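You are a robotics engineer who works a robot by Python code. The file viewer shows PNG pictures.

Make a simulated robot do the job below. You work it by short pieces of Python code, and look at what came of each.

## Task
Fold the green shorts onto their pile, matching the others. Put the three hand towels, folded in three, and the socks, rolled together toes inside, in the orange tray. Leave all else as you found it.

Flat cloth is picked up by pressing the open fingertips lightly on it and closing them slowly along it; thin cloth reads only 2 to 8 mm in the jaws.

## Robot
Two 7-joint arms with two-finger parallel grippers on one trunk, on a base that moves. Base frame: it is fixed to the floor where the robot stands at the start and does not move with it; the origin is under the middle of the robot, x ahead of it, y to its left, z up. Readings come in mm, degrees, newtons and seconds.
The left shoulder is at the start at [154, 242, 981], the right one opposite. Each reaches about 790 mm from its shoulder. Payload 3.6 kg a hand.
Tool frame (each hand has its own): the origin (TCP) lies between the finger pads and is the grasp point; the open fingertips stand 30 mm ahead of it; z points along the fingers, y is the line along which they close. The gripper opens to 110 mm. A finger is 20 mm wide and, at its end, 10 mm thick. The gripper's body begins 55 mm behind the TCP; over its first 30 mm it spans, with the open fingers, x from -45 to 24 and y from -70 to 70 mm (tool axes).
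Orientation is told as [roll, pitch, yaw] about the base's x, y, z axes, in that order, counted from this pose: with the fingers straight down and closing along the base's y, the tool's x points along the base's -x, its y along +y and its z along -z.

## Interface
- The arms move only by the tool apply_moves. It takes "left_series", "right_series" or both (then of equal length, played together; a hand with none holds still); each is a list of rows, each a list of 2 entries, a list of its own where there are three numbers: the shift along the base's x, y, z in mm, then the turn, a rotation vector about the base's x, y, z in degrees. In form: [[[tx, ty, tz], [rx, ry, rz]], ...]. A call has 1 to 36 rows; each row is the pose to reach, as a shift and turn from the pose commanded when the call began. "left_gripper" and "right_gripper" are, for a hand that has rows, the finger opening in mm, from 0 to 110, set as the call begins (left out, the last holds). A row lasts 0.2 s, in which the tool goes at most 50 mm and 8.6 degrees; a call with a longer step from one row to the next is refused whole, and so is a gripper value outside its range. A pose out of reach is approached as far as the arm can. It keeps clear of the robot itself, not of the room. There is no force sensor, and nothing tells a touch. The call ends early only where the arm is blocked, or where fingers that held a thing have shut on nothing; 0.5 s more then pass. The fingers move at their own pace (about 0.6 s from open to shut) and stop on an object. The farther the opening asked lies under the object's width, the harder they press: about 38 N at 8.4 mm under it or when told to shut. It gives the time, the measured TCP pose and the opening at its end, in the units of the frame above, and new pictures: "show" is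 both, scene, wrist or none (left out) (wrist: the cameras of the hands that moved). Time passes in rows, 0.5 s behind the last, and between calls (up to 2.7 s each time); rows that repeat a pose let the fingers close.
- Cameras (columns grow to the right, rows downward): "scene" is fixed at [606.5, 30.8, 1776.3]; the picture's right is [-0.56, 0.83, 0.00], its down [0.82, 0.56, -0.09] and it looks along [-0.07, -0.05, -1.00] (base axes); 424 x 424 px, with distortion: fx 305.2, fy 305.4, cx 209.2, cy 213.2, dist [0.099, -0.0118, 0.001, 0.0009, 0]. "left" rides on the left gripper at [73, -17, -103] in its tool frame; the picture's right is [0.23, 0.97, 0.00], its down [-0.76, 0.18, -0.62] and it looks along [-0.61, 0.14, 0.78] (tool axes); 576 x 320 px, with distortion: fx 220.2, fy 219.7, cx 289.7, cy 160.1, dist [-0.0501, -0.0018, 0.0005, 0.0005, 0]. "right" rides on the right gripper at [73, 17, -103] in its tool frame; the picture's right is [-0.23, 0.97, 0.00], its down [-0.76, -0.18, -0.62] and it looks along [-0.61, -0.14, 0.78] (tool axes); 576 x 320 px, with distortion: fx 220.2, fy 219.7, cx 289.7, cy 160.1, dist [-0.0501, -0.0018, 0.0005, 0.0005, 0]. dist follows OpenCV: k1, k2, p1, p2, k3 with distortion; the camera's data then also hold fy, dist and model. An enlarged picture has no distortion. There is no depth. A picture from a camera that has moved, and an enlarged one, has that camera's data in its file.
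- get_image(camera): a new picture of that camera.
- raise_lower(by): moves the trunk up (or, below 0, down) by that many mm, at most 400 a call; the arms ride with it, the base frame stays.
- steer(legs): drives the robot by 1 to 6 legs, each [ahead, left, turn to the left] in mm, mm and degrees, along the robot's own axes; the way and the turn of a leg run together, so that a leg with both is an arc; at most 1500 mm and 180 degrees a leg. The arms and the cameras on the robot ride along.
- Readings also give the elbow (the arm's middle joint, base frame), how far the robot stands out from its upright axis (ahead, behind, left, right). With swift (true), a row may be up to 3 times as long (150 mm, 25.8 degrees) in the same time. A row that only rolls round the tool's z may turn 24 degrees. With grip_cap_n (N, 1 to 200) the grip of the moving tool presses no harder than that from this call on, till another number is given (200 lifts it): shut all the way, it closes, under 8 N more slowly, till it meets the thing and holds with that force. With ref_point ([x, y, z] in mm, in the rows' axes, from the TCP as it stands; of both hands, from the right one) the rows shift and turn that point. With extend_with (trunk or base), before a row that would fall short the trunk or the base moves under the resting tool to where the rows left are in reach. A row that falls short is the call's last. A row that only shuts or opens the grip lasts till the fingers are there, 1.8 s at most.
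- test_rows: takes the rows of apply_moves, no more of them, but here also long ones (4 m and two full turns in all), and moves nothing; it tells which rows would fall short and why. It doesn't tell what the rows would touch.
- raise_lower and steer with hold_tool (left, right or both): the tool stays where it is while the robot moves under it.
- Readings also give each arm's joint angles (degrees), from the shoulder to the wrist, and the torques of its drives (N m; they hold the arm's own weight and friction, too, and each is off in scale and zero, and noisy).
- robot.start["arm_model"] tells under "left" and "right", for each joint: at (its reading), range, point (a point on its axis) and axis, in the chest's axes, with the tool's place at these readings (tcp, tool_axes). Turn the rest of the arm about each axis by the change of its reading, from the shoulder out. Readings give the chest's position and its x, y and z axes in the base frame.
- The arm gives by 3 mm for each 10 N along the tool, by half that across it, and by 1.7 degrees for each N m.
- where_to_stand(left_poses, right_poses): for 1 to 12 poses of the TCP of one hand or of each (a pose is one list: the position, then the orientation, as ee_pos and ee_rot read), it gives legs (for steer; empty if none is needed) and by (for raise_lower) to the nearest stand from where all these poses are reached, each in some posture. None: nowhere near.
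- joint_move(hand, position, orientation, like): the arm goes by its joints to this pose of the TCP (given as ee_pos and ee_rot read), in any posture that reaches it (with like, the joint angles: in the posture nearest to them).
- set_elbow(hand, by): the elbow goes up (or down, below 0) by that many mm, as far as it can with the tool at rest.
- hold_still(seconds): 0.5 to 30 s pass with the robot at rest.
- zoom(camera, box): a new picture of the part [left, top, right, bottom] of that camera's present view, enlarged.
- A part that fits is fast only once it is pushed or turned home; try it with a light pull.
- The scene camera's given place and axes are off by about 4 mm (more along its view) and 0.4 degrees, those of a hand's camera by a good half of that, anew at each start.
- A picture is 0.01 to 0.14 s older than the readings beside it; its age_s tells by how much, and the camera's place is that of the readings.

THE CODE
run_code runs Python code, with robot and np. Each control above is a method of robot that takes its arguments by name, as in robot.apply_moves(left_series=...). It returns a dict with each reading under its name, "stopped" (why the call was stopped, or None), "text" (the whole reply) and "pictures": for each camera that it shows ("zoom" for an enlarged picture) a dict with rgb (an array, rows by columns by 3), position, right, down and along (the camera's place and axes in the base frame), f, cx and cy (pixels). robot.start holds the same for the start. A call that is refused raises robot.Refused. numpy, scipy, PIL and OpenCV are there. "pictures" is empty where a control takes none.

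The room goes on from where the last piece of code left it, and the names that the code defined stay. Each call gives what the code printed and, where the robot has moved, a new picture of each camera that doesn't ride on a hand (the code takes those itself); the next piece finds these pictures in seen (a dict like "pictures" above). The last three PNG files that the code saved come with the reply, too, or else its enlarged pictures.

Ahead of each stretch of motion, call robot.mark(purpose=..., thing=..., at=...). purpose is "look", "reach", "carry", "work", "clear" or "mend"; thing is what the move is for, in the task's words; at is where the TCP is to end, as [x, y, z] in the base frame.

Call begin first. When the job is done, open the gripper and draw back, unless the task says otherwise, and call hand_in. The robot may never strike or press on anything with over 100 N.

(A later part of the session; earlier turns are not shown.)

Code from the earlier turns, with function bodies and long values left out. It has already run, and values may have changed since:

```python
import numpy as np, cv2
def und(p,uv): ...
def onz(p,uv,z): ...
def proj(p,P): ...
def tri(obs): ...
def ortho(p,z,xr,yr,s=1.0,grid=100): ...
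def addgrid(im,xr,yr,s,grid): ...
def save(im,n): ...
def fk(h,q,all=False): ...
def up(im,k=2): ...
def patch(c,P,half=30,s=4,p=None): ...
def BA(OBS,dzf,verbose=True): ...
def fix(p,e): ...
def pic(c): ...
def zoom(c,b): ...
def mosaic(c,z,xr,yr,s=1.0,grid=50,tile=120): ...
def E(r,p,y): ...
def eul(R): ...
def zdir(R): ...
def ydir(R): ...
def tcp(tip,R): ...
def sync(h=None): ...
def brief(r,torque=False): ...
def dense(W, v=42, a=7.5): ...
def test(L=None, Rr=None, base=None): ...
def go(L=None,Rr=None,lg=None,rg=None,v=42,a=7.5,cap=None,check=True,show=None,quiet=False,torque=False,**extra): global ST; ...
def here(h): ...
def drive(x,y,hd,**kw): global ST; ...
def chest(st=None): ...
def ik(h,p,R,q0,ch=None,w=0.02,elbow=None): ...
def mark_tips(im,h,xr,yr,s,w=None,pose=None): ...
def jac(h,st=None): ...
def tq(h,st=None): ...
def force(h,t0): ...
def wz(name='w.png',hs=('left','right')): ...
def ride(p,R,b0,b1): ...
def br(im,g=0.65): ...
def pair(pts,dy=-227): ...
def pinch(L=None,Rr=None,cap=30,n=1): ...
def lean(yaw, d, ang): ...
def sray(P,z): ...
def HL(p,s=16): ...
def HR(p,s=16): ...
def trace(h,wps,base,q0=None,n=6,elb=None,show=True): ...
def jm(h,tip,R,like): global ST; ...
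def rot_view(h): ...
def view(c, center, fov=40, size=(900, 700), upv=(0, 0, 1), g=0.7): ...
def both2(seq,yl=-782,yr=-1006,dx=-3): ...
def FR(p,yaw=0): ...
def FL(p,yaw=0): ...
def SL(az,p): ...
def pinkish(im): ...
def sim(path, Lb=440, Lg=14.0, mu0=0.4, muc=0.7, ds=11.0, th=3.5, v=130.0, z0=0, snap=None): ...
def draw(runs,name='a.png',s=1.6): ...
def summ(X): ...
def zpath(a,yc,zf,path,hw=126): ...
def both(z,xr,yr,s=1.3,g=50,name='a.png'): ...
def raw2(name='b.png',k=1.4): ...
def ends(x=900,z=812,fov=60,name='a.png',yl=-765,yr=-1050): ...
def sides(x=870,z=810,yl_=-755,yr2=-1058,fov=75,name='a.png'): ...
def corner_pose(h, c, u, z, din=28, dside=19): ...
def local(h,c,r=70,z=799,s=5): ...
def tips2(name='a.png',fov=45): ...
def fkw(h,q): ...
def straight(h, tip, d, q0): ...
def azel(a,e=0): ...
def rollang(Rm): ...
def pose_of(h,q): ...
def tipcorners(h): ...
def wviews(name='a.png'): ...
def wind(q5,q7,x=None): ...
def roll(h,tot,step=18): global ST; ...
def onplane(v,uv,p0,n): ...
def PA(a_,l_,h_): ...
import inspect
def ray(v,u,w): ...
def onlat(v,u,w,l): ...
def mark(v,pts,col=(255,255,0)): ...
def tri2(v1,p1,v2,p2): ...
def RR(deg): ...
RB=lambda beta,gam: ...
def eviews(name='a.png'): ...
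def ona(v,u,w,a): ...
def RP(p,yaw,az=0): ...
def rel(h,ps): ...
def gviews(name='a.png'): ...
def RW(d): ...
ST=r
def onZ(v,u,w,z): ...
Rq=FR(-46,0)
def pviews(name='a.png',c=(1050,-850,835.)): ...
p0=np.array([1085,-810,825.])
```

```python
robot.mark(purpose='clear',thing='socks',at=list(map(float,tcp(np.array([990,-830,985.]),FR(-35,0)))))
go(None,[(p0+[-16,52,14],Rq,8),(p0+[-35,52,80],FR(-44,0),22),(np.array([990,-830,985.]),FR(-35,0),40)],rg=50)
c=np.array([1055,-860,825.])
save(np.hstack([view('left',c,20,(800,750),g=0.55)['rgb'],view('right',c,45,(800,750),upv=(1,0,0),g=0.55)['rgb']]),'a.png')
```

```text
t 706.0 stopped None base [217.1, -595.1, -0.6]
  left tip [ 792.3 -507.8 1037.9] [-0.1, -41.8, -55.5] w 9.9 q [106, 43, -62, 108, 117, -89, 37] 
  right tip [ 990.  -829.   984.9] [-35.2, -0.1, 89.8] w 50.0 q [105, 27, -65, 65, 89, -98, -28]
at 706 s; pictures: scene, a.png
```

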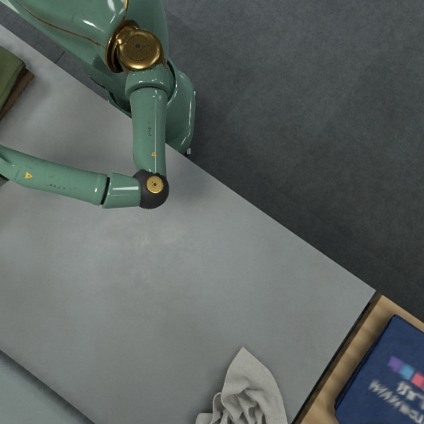

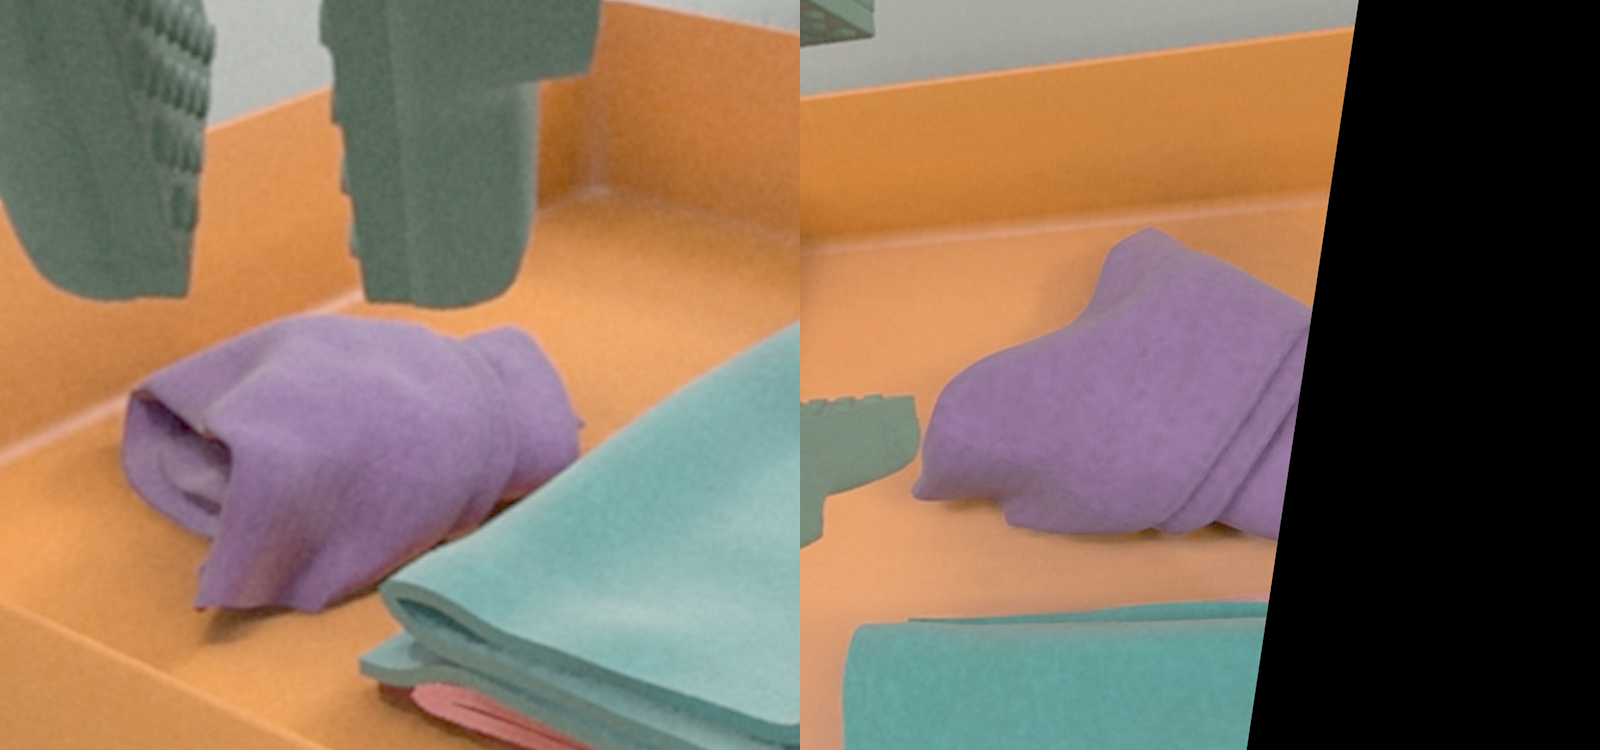

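```python
tl=np.array([985,-965,965.]); Rl=FR(-35,0)
robot.mark(purpose='look',thing='socks',at=list(map(float,tcp(tl,Rl))))
go(None,[(tl,Rl)])
c=np.array([1050,-860,825.])
v=view('right',c,40,(900,800),upv=(0,0,1),g=0.55)
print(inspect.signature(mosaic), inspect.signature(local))
m=mosaic('right',825,(960,1150),(-980,-740),4,20)
save(v['rgb'],'a.png'); save(m if isinstance(m,np.ndarray) else m['rgb'],'b.png')
```

```text
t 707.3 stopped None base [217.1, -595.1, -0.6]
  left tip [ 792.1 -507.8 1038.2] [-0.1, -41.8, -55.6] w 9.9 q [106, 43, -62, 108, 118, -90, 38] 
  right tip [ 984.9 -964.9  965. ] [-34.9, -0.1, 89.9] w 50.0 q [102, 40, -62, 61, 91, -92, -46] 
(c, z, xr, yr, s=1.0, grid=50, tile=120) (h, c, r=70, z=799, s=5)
at 707 s; pictures: scene, a.png, b.png
```

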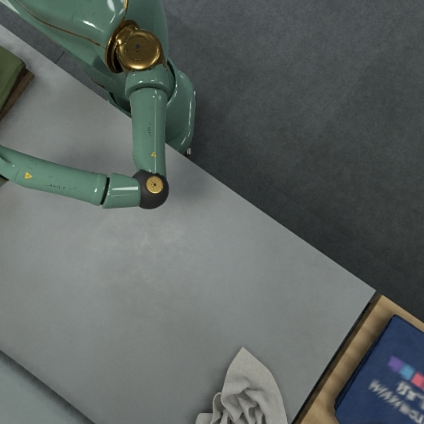

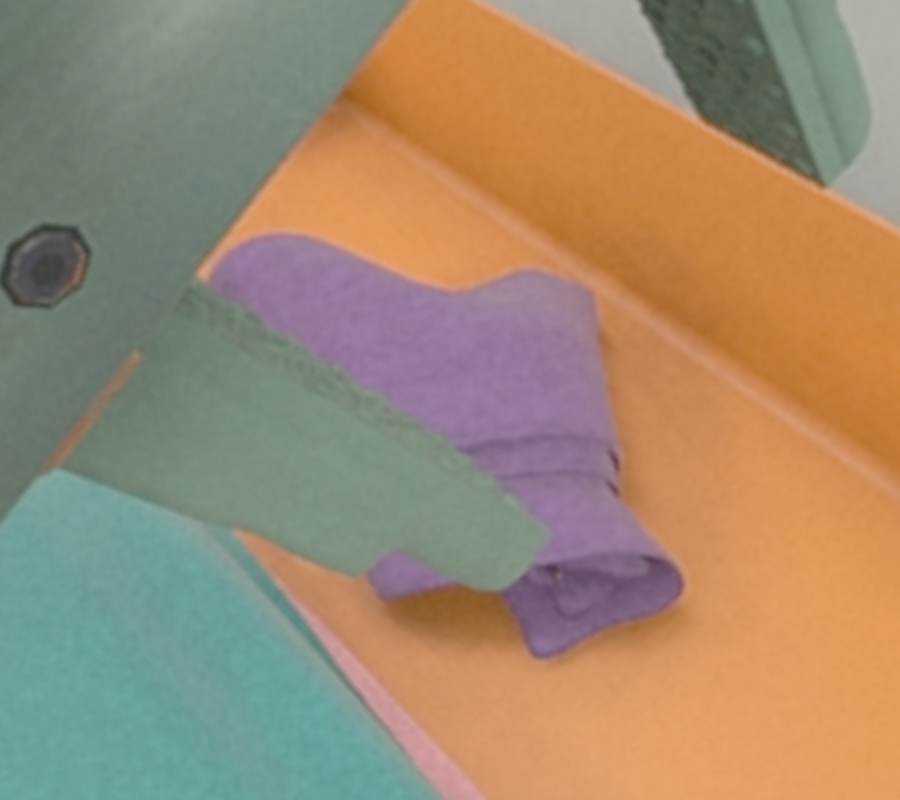

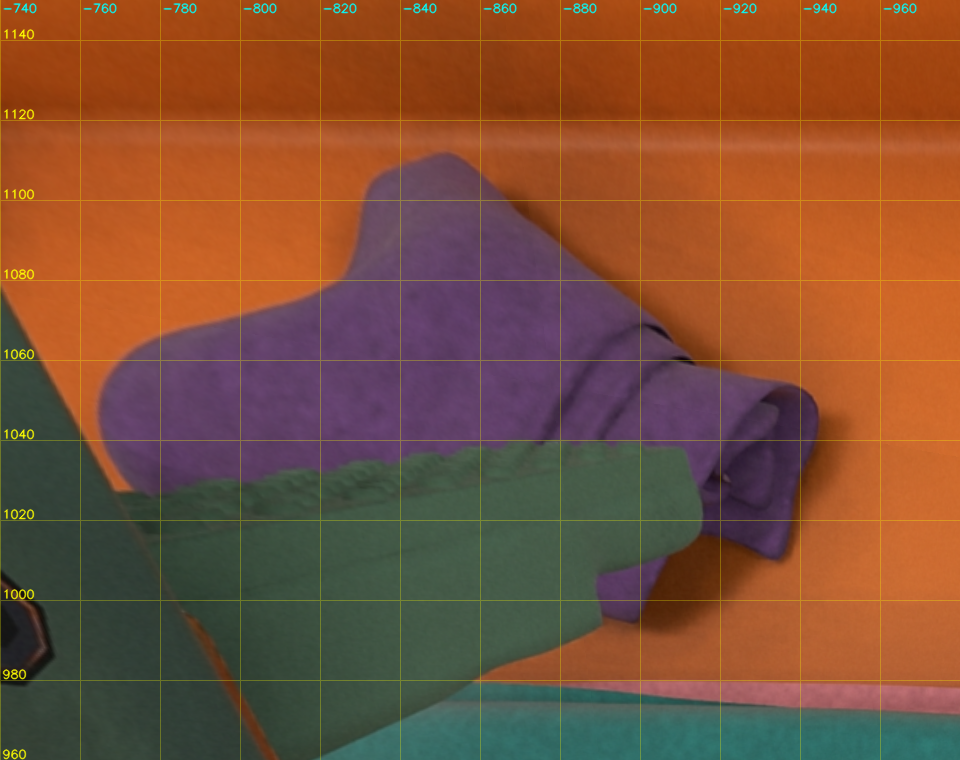

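```python
vl=view('left',c,20,(800,750),g=0.55); vr=view('right',c,40,(900,800),upv=(0,0,1),g=0.55)
def tri3(v1,p1,v2,p2):
    o1,d1=ray(v1,*p1); o2,d2=ray(v2,*p2); t=np.linalg.lstsq(np.array([d1,-d2]).T,o2-o1,rcond=None)[0]; P1=o1+t[0]*d1; P2=o2+t[1]*d2
    return np.round((P1+P2)/2),round(float(np.linalg.norm(P1-P2)),1)
print('toe corner',tri3(vl,(583,423),vr,(540,658)))
print('toe far top',tri3(vl,(510,328),vr,(672,562)))
print('far lobe',tri3(vl,(130,392),vr,(520,268)))
print('outer top',tri3(vl,(205,428),vr,(280,235)))
for u,w,z in((198,607,805),(320,610,803),(165,515,803)): print(onZ(vl,u,w,z))
def PL(p,az,rl): # paddle: fingers lean forward by p at azimuth az, and sideways by rl (positive: pointing to the left)
    return E(0,0,az)*E(rl,0,0)*E(0,p,0)
RLp=PL(-44,-20,-12)*E(0,0,-90); RRp=PL(-44,-10,12)*E(0,0,90)
print(np.round(zdir(RLp),2),np.round(zdir(RRp),2))
for by in(-840,-865,-890):
    print(by,test([(np.array([1040,-740,900.]),RLp),(np.array([1090,-775,822.]),RLp),(np.array([1085,-812,822.]),RLp)],[(np.array([1010,-975,900.]),RRp),(np.array([1050,-968,820.]),RRp),(np.array([1058,-925,820.]),RRp)],(218,by,0))[:300])
```

```text
toe corner (array([1027., -921.,  793.]), 0.6)
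toe far top (array([1062., -931.,  812.]), 0.9)
far lobe (array([1115., -820.,  814.]), 4.0)
outer top (array([1051., -782.,  837.]), 2.9)
[1032. -755.  805.]
[1010. -775.  803.]
[1074. -788.  803.]
[ 0.6  -0.38 -0.7 ] [ 0.71  0.03 -0.7 ]
-840 left hand would fall short: row 2, 3 (row 2: the arm is stretched; short by 46.0 mm and 0.0 degrees; the last pose is in reach with the trunk moved by -100.0 mm; with extend_with the robot looks for a place from which the rows are in reach)
-865 left hand would fall short: row 2, 3 (row 2: the arm is stretched; short by 43.0 mm and 0.0 degrees; the last pose is in reach with the trunk moved by -50.0 mm; with extend_with the robot looks for a place from which the rows are in reach)
-890 left hand would fall short: row 2, 3 (row 2: the arm is stretched; short by 40.0 mm and 0.0 degrees; the last pose is in reach with the trunk moved by -150.0 mm; with extend_with the robot looks for a place from which the rows are in reach)
at 707 s; pictures: scene, 2194_zoom.png, 2196_zoom.png
```

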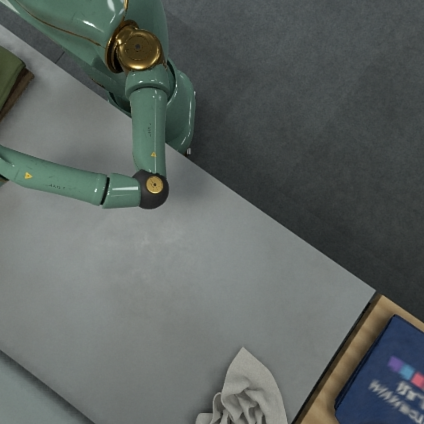

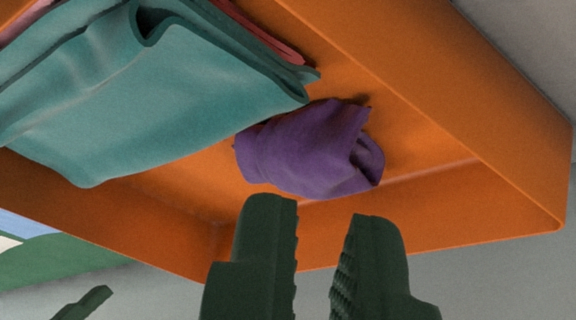

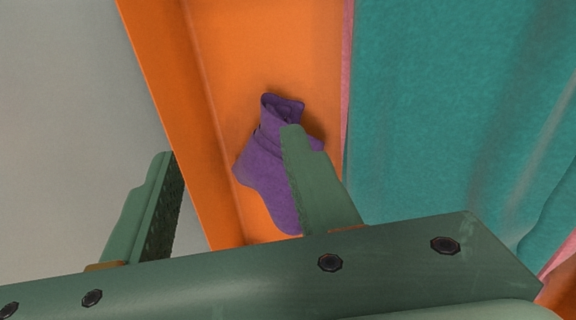

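```python
for pl,by in((-38,-860),(-40,-860),(-42,-860),(-40,-900)):
    RLp=PL(pl,-10,-9)*E(0,0,-90); RRp=PL(-37,-6,10)*E(0,0,90)
    print(pl,by,test([(np.array([1010,-730,900.]),RLp),(np.array([1052,-738,823.]),RLp),(np.array([1050,-795,823.]),RLp)],[(np.array([1010,-965,900.]),RRp),(np.array([1037,-958,823.]),RRp),(np.array([1043,-922,823.]),RRp)],(220,by,0))[:300])
print(ST['chest position'])
```

```text
-38 -860 every row is in reach
-40 -860 every row is in reach
-42 -860 every row is in reach
-40 -900 right hand would fall short: row 3 (row 3: the arm is stretched; short by 5.0 mm and 0.0 degrees; the last pose is in reach with the trunk moved by -150.0 mm; with extend_with the robot looks for a place from which the rows are in reach)
[318.0, -595.9, 1063.1]
at 707 s; pictures: scene
```

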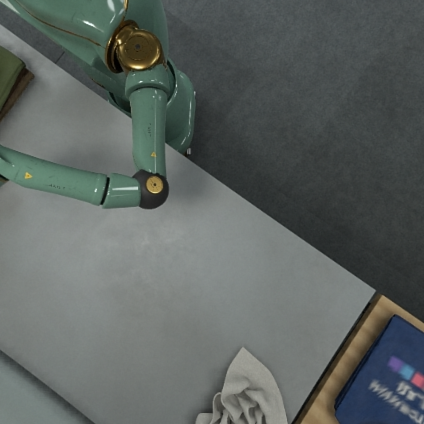

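```python
RLp=PL(-39,-10,-6)*E(0,0,-90); RRp=PL(-38,-6,10)*E(0,0,90)
robot.mark(purpose='reach',thing='socks',at=list(map(float,tcp(np.array([1052,-738,825.]),RLp))))
drive(220,-855,0,hold_tool='right')
print(test([(np.array([1010,-730,900.]),RLp),(np.array([1052,-738,823.]),RLp),(np.array([1050,-795,823.]),RLp)],[(np.array([1010,-965,900.]),RRp),(np.array([1037,-958,823.]),RRp),(np.array([1043,-915,823.]),RRp)])[:300])
go([(np.array([960,-738,960.]),RLp),(np.array([1018,-730,893.]),RLp)],[(np.array([995,-968,930.]),RRp),(np.array([1008,-968,888.]),RRp)],lg=24,rg=24)
vl=view('left',c,65,(800,800),upv=(1,0,0),g=0.55); vr=view('right',c,65,(800,800),upv=(1,0,0),g=0.55)
save(np.hstack([vl['rgb'],vr['rgb']]),'a.png')
```

```text
t 713.1 stopped None base [215.0, -859.4, 0.0]
  left tip [ 795.  -768.4 1038.1] [-0.1, -41.8, -55.0] w 9.9 q [106, 43, -62, 108, 118, -90, 38] 
  right tip [ 984.6 -971.1  965.3] [-34.9, 0.1, 89.8] w 50.0 q [105, 14, -69, 63, 85, -100, -14] 
every row is in reach
t 715.7 stopped None base [215.0, -859.4, 0.0]
  left tip [1017.8 -730.2  893.2] [39.1, -5.8, -100.3] w 23.9 q [95, 19, -66, 60, 79, -77, -38] 
  right tip [1007.7 -968.7  888. ] [-38.0, -10.0, 84.1] w 23.5 q [96, 16, -69, 63, 72, -83, -11]
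at 716 s; pictures: scene, a.png
```

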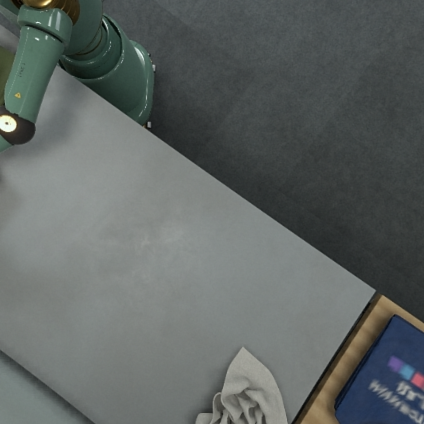

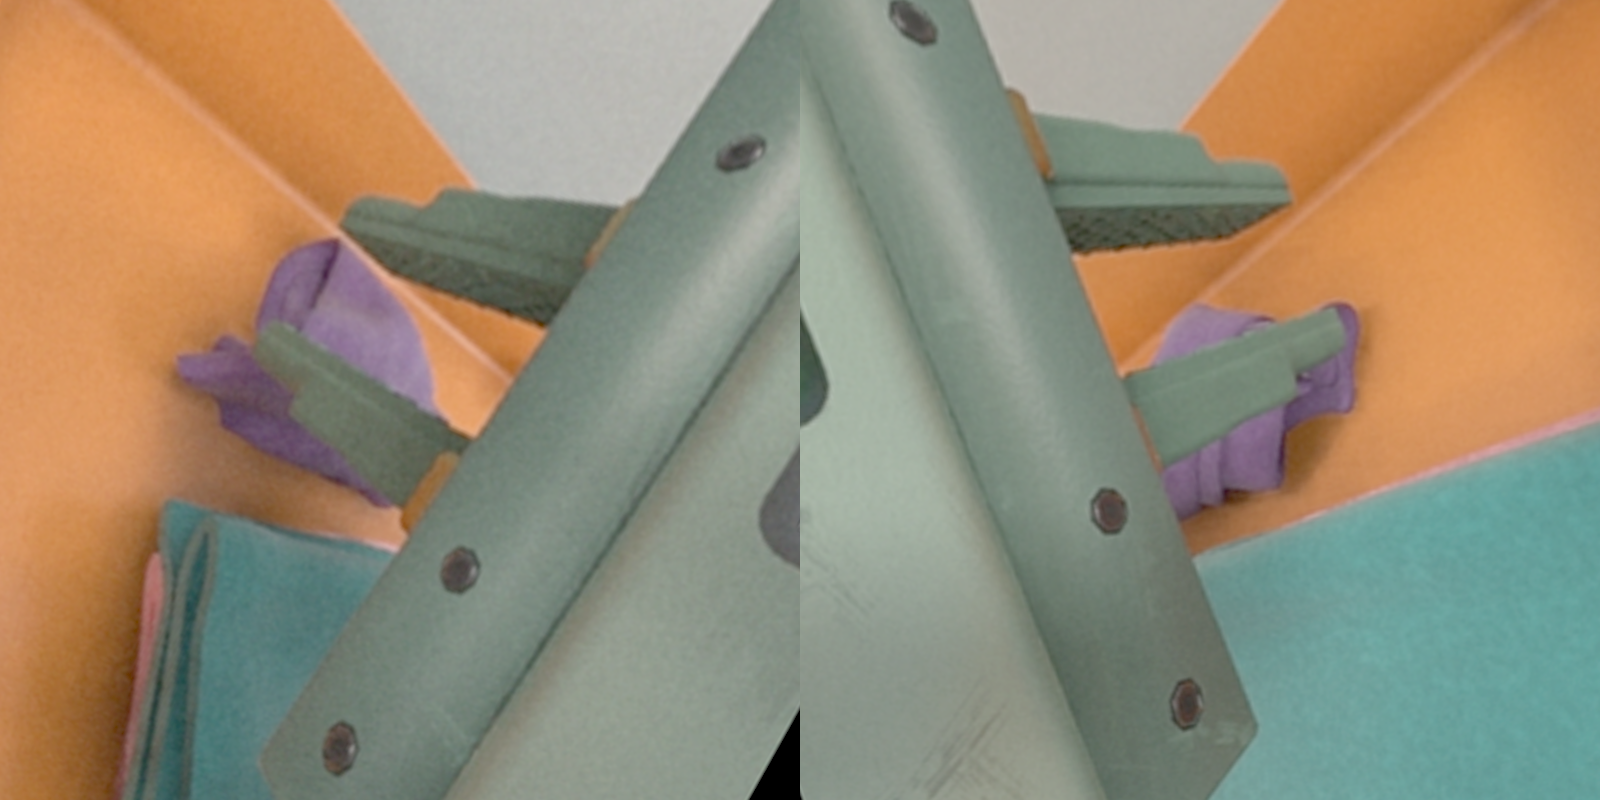

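```python
for u,w,z in((178,360,808),(222,425,805),(228,338,835),(338,240,822),(258,320,805),(385,503,805),(165,502,812)): print('L',(u,w,z),onZ(vl,u,w,z))
for u,w,z in((552,410,808),(552,308,822),(482,487,812),(420,503,812),(397,305,825)): print('R',(u,w,z),onZ(vr,u,w,z))
print(tri3(vl,(338,240),vr,(397,305)))
for P in([960,-652,873],):
    pass
m=mosaic('left',873,(850,1150),(-760,-600),2,20); save(m,'b.png')
```

```text
L (178, 360, 808) [1031. -750.  808.]
L (222, 425, 805) [1015. -774.  805.]
L (228, 338, 835) [1031. -748.  835.]
L (338, 240, 822) [1114. -814.  822.]
L (258, 320, 805) [1065. -786.  805.]
L (385, 503, 805) [1007. -877.  805.]
L (165, 502, 812) [ 981. -750.  812.]
R (552, 410, 808) [1019. -927.  808.]
R (552, 308, 822) [1048. -944.  822.]
R (482, 487, 812) [1000. -894.  812.]
R (420, 503, 812) [1006. -857.  812.]
R (397, 305, 825) [1106. -858.  825.]
(array([1133., -833.,  806.]), 0.7)
at 716 s; pictures: b.png
```

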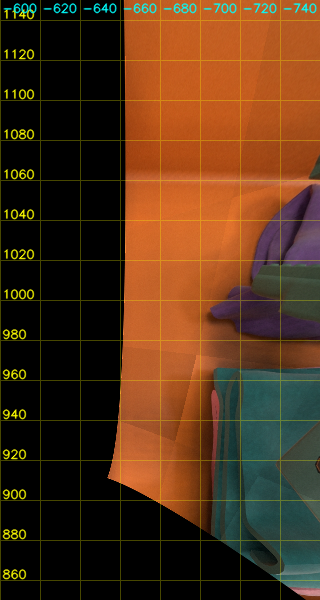

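```python
robot.mark(purpose='work',thing='socks',at=list(map(float,tcp(np.array([1052,-790,824.]),RLp))))
go([(np.array([1050,-730,826.]),RLp,25),(np.array([1052,-768,824.]),RLp,7)],[(np.array([1038,-965,825.]),RRp,25),(np.array([1041,-935,823.]),RRp,7)])
def qviews(name='a.png'):
    global vl,vr
    vl=view('left',c,70,(800,800),upv=(1,0,0),g=0.55); vr=view('right',c,70,(800,800),upv=(1,0,0),g=0.55)
    save(np.hstack([vl['rgb'],vr['rgb']]),name)
qviews()
```

```text
t 717.9 stopped None base [215.0, -859.3, 0.0]
  left tip [1051.4 -768.   823.6] [39.1, -5.9, -100.2] w 23.9 q [93, 4, -66, 34, 73, -62, -53] 
  right tip [1041.  -935.2  822.7] [-37.9, -9.8, 84.3] w 23.5 q [93, 2, -70, 38, 65, -67, -23]
at 718 s; pictures: scene, a.png
```

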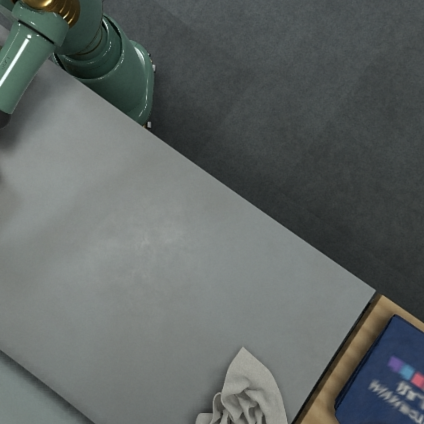

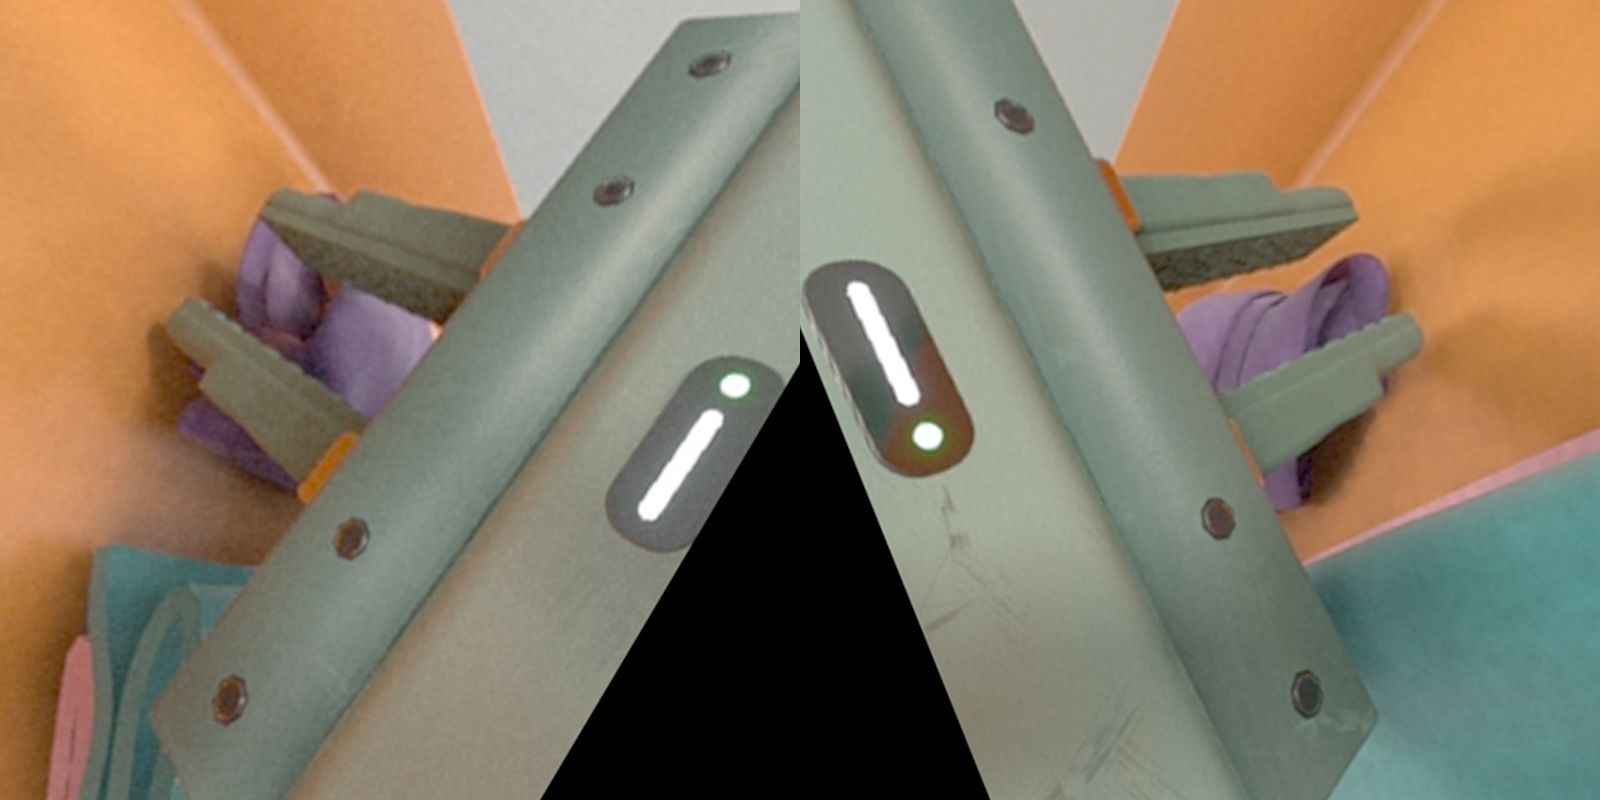

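```python
for u,w,z in((585,265,822),(560,255,826),(510,500,812),(445,290,835),(480,292,832),(582,385,808),(420,390,845)): print('R',(u,w,z),onZ(vr,u,w,z))
for u,w,z in((180,425,805),(333,195,822),(240,315,805)): print('L',(u,w,z),onZ(vl,u,w,z))
save(np.hstack([view('left',np.array([1050,-790,820.]),40,(800,800),upv=(0,0,1),g=0.5)['rgb'],view('right',np.array([1035,-915,815.]),40,(800,800),upv=(0,0,1),g=0.5)['rgb']]),'a.png')
```

```text
R (585, 265, 822) [1036. -950.  822.]
R (560, 255, 826) [1041. -947.  826.]
R (510, 500, 812) [ 998. -900.  812.]
R (445, 290, 835) [1057. -909.  835.]
R (480, 292, 832) [1047. -922.  832.]
R (582, 385, 808) [1020. -929.  808.]
R (420, 390, 845) [1018. -911.  845.]
L (180, 425, 805) [1015. -771.  805.]
L (333, 195, 822) [1109. -809.  822.]
L (240, 315, 805) [1055. -788.  805.]
at 718 s; pictures: a.png
```

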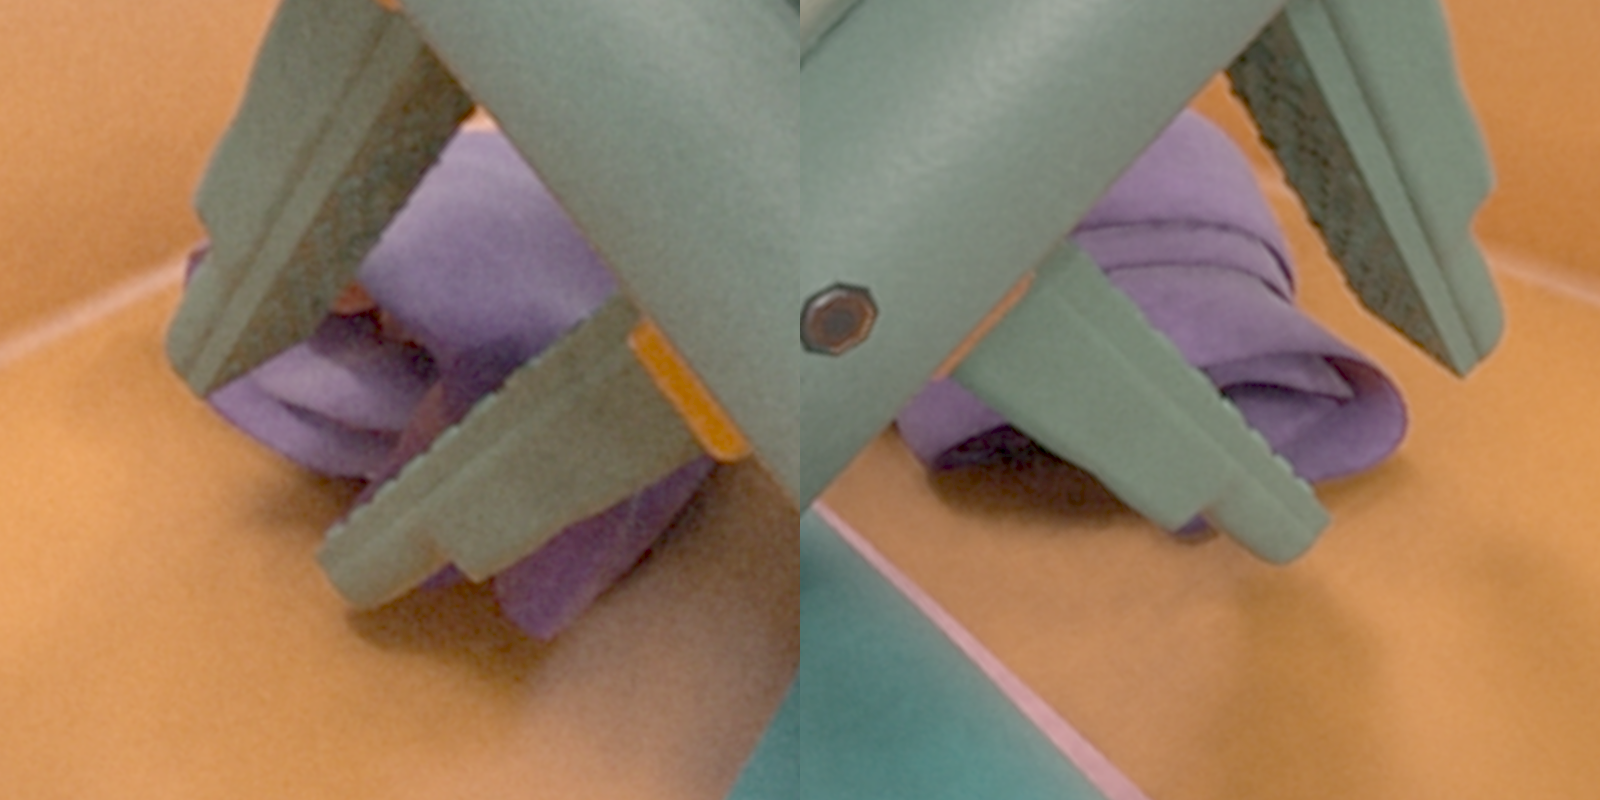

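```python
RRp2=PL(-42,-6,14)*E(0,0,90)
WL=[(np.array([1052,-768,824.]),RLp),(np.array([1056,-776,824.]),RLp),(np.array([1058,-784,824.]),RLp)]
WR=[(np.array([1057,-946,821.5]),RRp2),(np.array([1059,-925,821.5]),RRp2),(np.array([1061,-908,821.5]),RRp2)]
print(test(WL,WR))
robot.mark(purpose='work',thing='socks',at=list(map(float,tcp(*WR[-1]))))
go(WL,WR,v=7)
qviews('b.png')
save(np.hstack([view('left',np.array([1050,-800,820.]),45,(800,800),upv=(0,0,1),g=0.5)['rgb'],view('right',np.array([1045,-895,815.]),45,(800,800),upv=(0,0,1),g=0.5)['rgb']]),'a.png')
```

```text
every row is in reach
t 720.5 stopped None base [215.0, -859.4, 0.0]
  left tip [1057.7 -784.4  824.3] [39.1, -5.9, -100.2] w 23.9 q [95, -2, -64, 22, 74, -58, -59] 
  right tip [1060.5 -908.4  821.7] [-42.0, -13.9, 84.2] w 23.5 q [94, -5, -69, 25, 61, -55, -28]
at 721 s; pictures: scene, b.png, a.png
```

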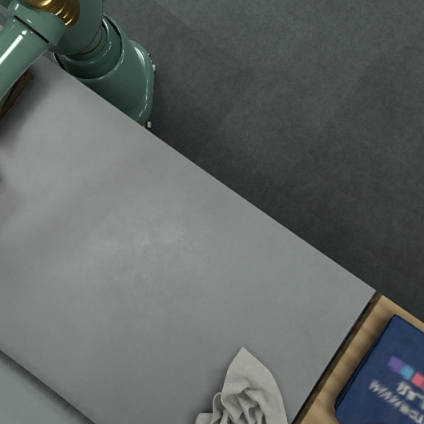

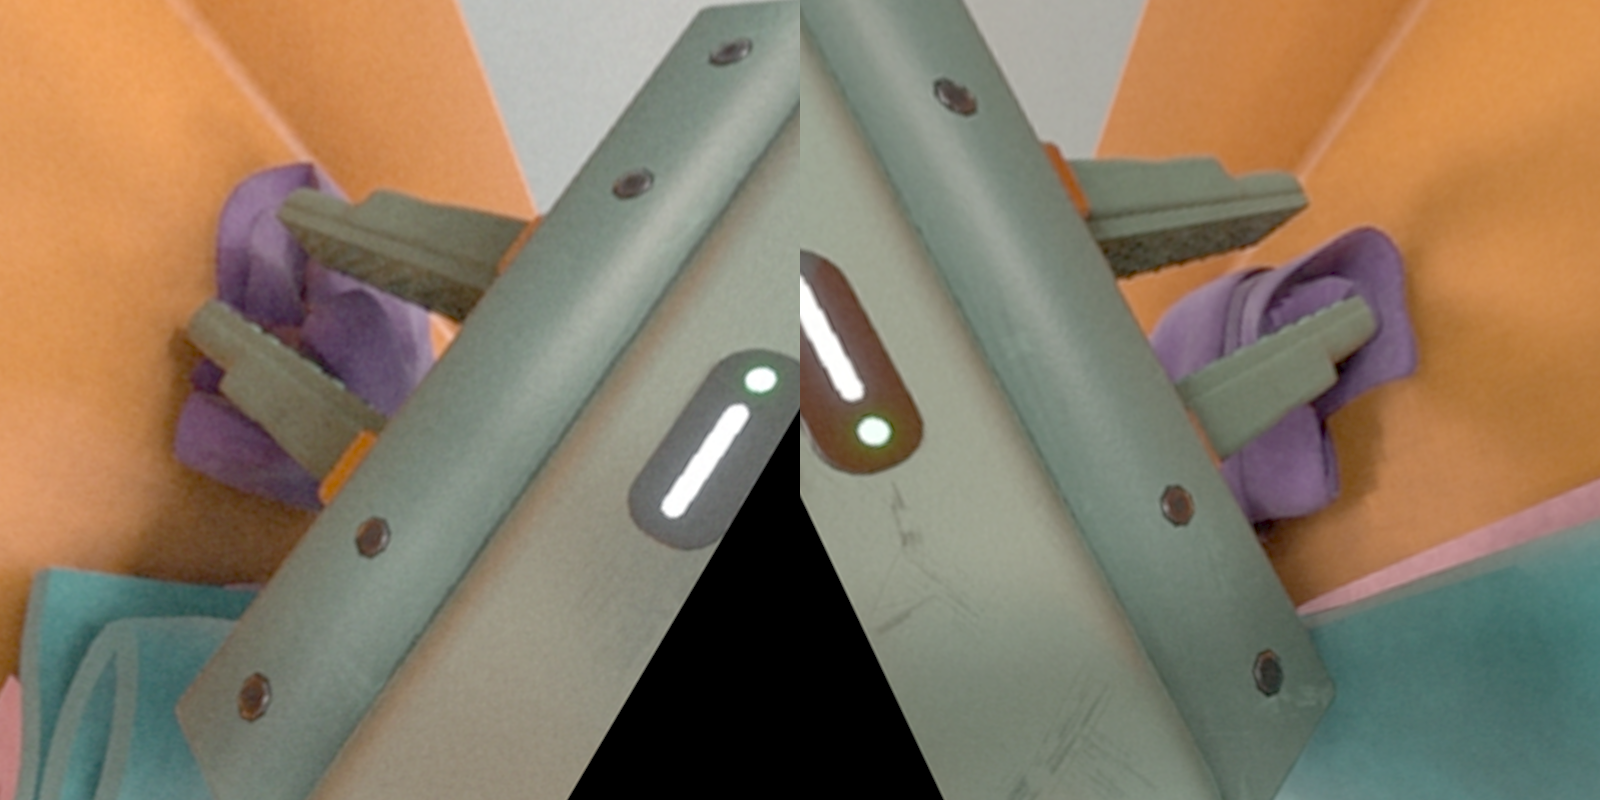

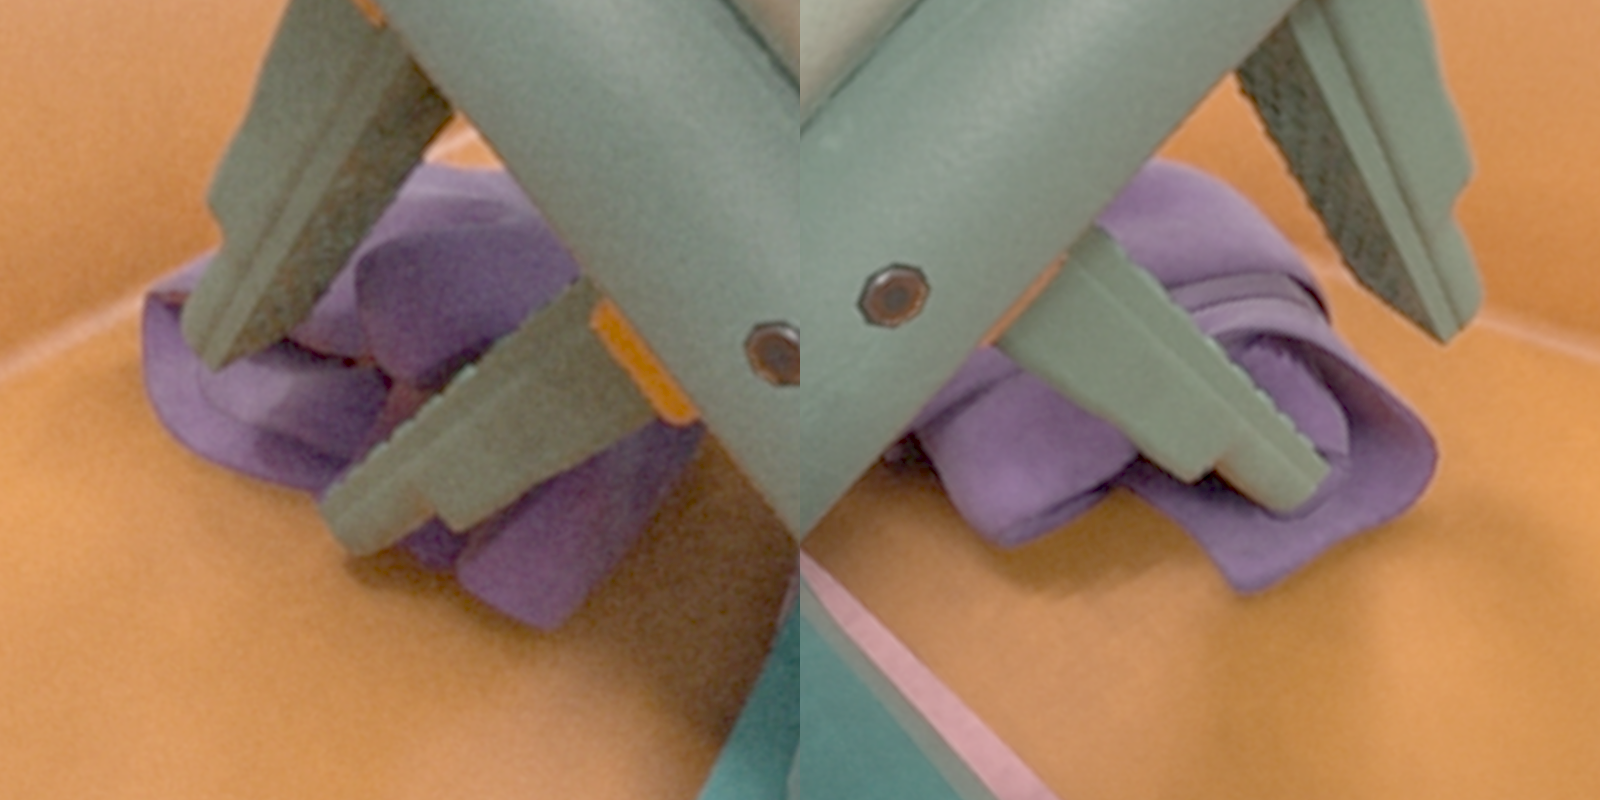

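```python
WL=[(np.array([1054,-762,830.]),RLp,10),(np.array([1020,-735,895.]),RLp,30),(np.array([975,-775,975.]),FL(-36,0),35)]
WR=[(np.array([1057,-930,829.]),RRp2,10),(np.array([1020,-955,890.]),RRp2,30),(np.array([965,-945,975.]),FR(-36,0),35)]
robot.mark(purpose='clear',thing='socks',at=list(map(float,tcp(*WR[-1][:2]))))
go(WL,WR,lg=80,rg=80) if False else None
go(WL[:2],WR[:2]); 
go(WL[2:],WR[2:],lg=90,rg=90)
c=np.array([1055,-850,825.])
vl=view('left',c,40,(800,750),g=0.5); vr=view('right',c,40,(800,750),g=0.5)
save(np.hstack([vl['rgb'],vr['rgb']]),'a.png')
save(np.hstack([br(mosaic('left',825,(960,1150),(-980,-740),3,20),0.7),br(mosaic('right',825,(960,1150),(-980,-740),3,20),0.7)]),'b.png')
```

```text
t 723.0 stopped None base [215.0, -859.4, 0.0]
  left tip [1019.3 -735.1  894.3] [39.1, -5.9, -100.1] w 23.9 q [96, 18, -66, 59, 78, -76, -38] 
  right tip [1019.8 -955.3  889.8] [-42.2, -14.1, 84.0] w 23.5 q [95, 16, -70, 63, 67, -76, -9] 
t 724.4 stopped None base [215.0, -859.3, 0.0]
  left tip [ 973.9 -775.   975.7] [36.1, 0.1, -89.9] w 89.7 q [106, 12, -69, 65, 85, -102, -10] 
  right tip [ 964.7 -945.1  975.7] [-36.0, -0.1, 89.9] w 90.4 q [106, 14, -70, 69, 86, -104, -7]
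at 724 s; pictures: scene, a.png, b.png
```

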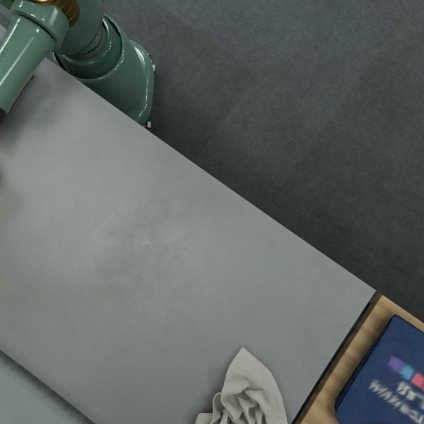

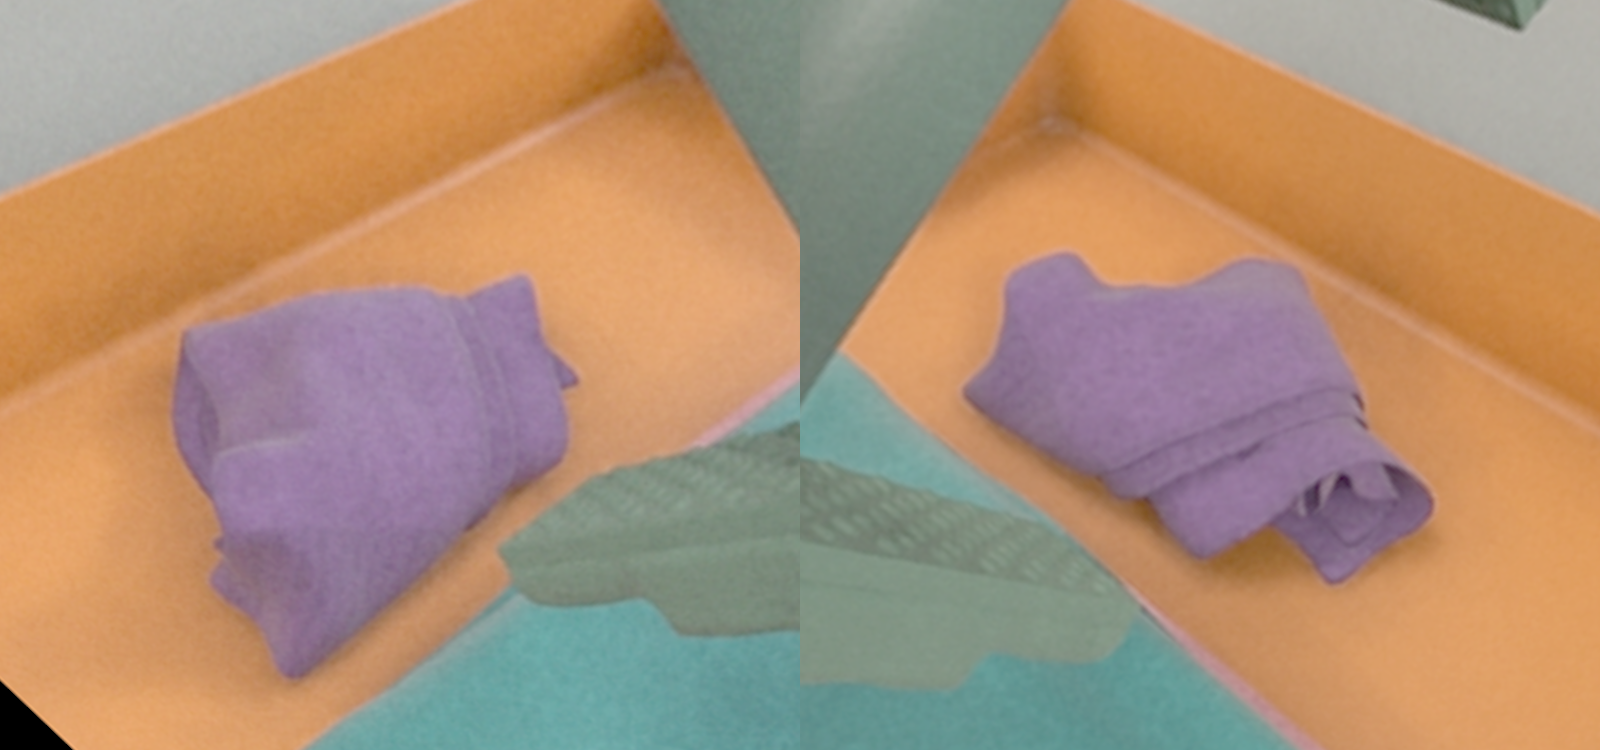

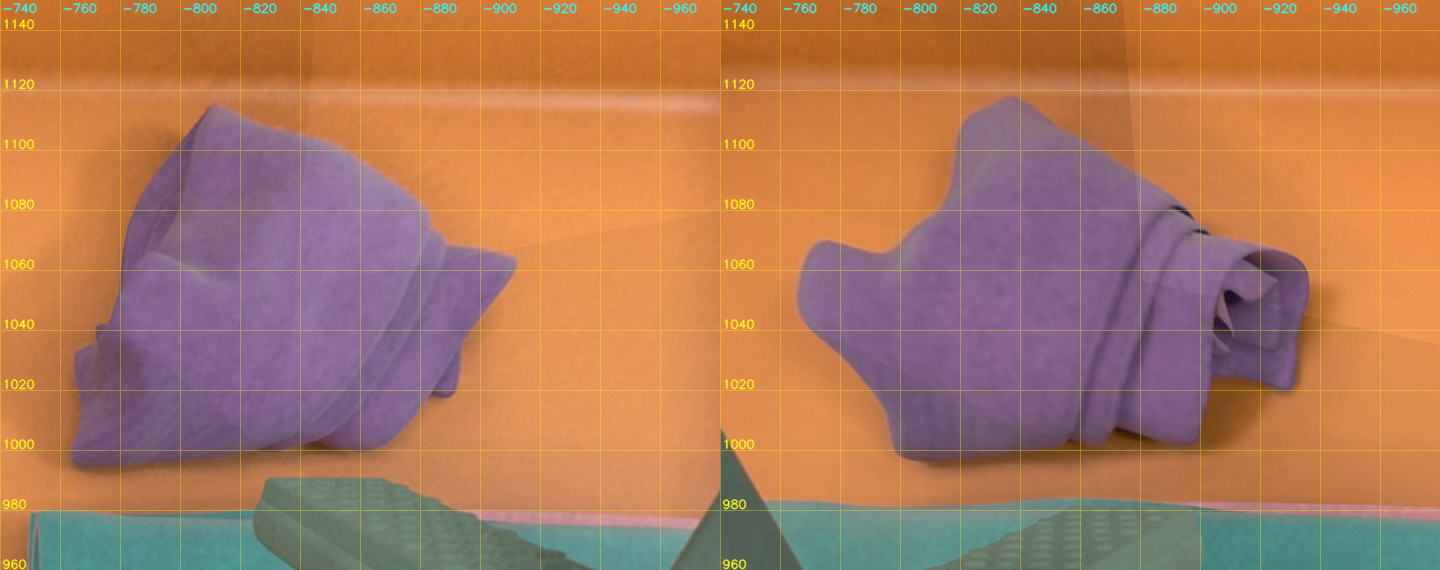

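```python
m=mosaic('scene',805,(760,1180),(200,560),2.5,20); save(br(m,0.8),'a.png')
```

```text
at 724 s; pictures: a.png
```

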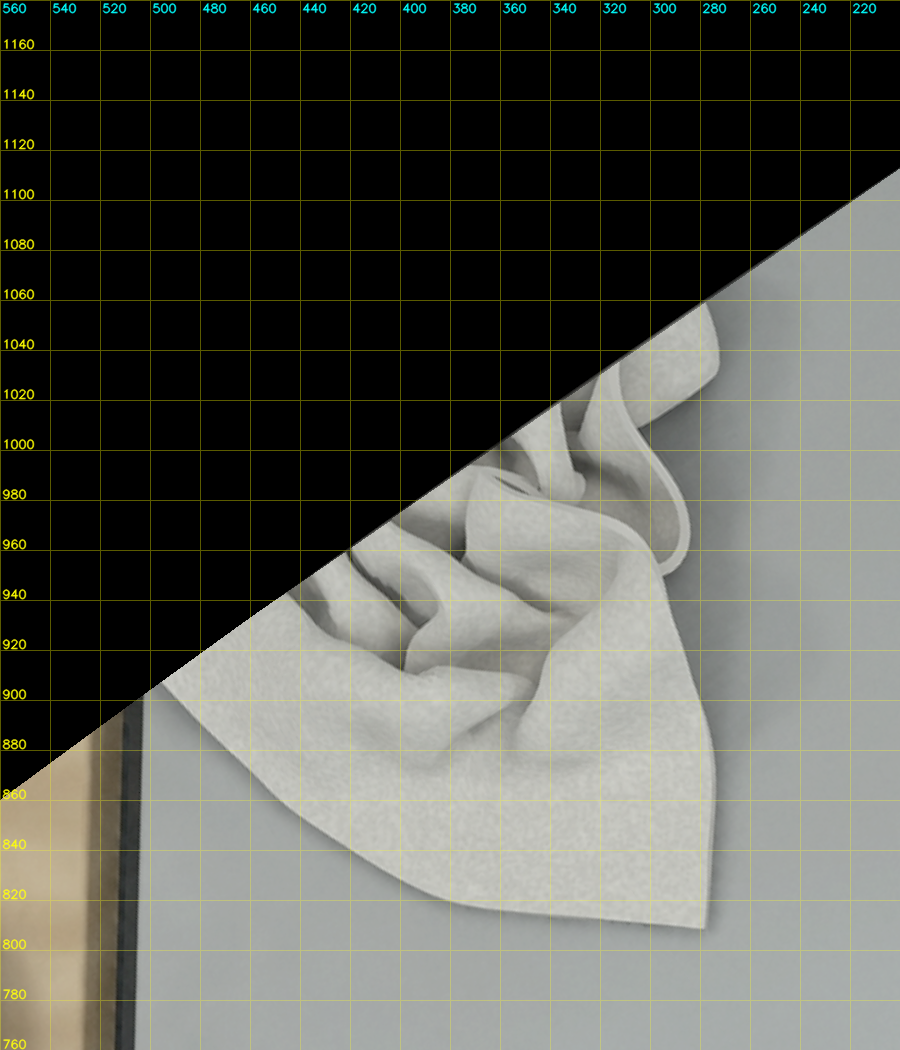

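```python
print(ST['stands out'])
robot.mark(purpose='reach',thing='grey hand towel',at=[838.,294.,828.])
drive(200,330,0)
c=np.array([930,420,820.])
vl=view('left',c,80,(800,800),upv=(1,0,0),g=0.8); vr=view('right',c,80,(800,800),upv=(1,0,0),g=0.8)
save(np.hstack([vl['rgb'],vr['rgb']]),'a.png')
```

```text
[800.0, 330.0, 360.0, 360.0]
t 730.4 stopped None base [209.2, 324.0, -0.8]
  left tip [968.  401.4 974.7] [36.1, 0.0, -90.9] w 89.7 q [106, 12, -69, 65, 85, -102, -10] 
  right tip [955.5 231.3 975.1] [-36.0, -0.1, 89.0] w 90.4 q [106, 14, -70, 69, 86, -104, -7]
at 730 s; pictures: scene, a.png
```

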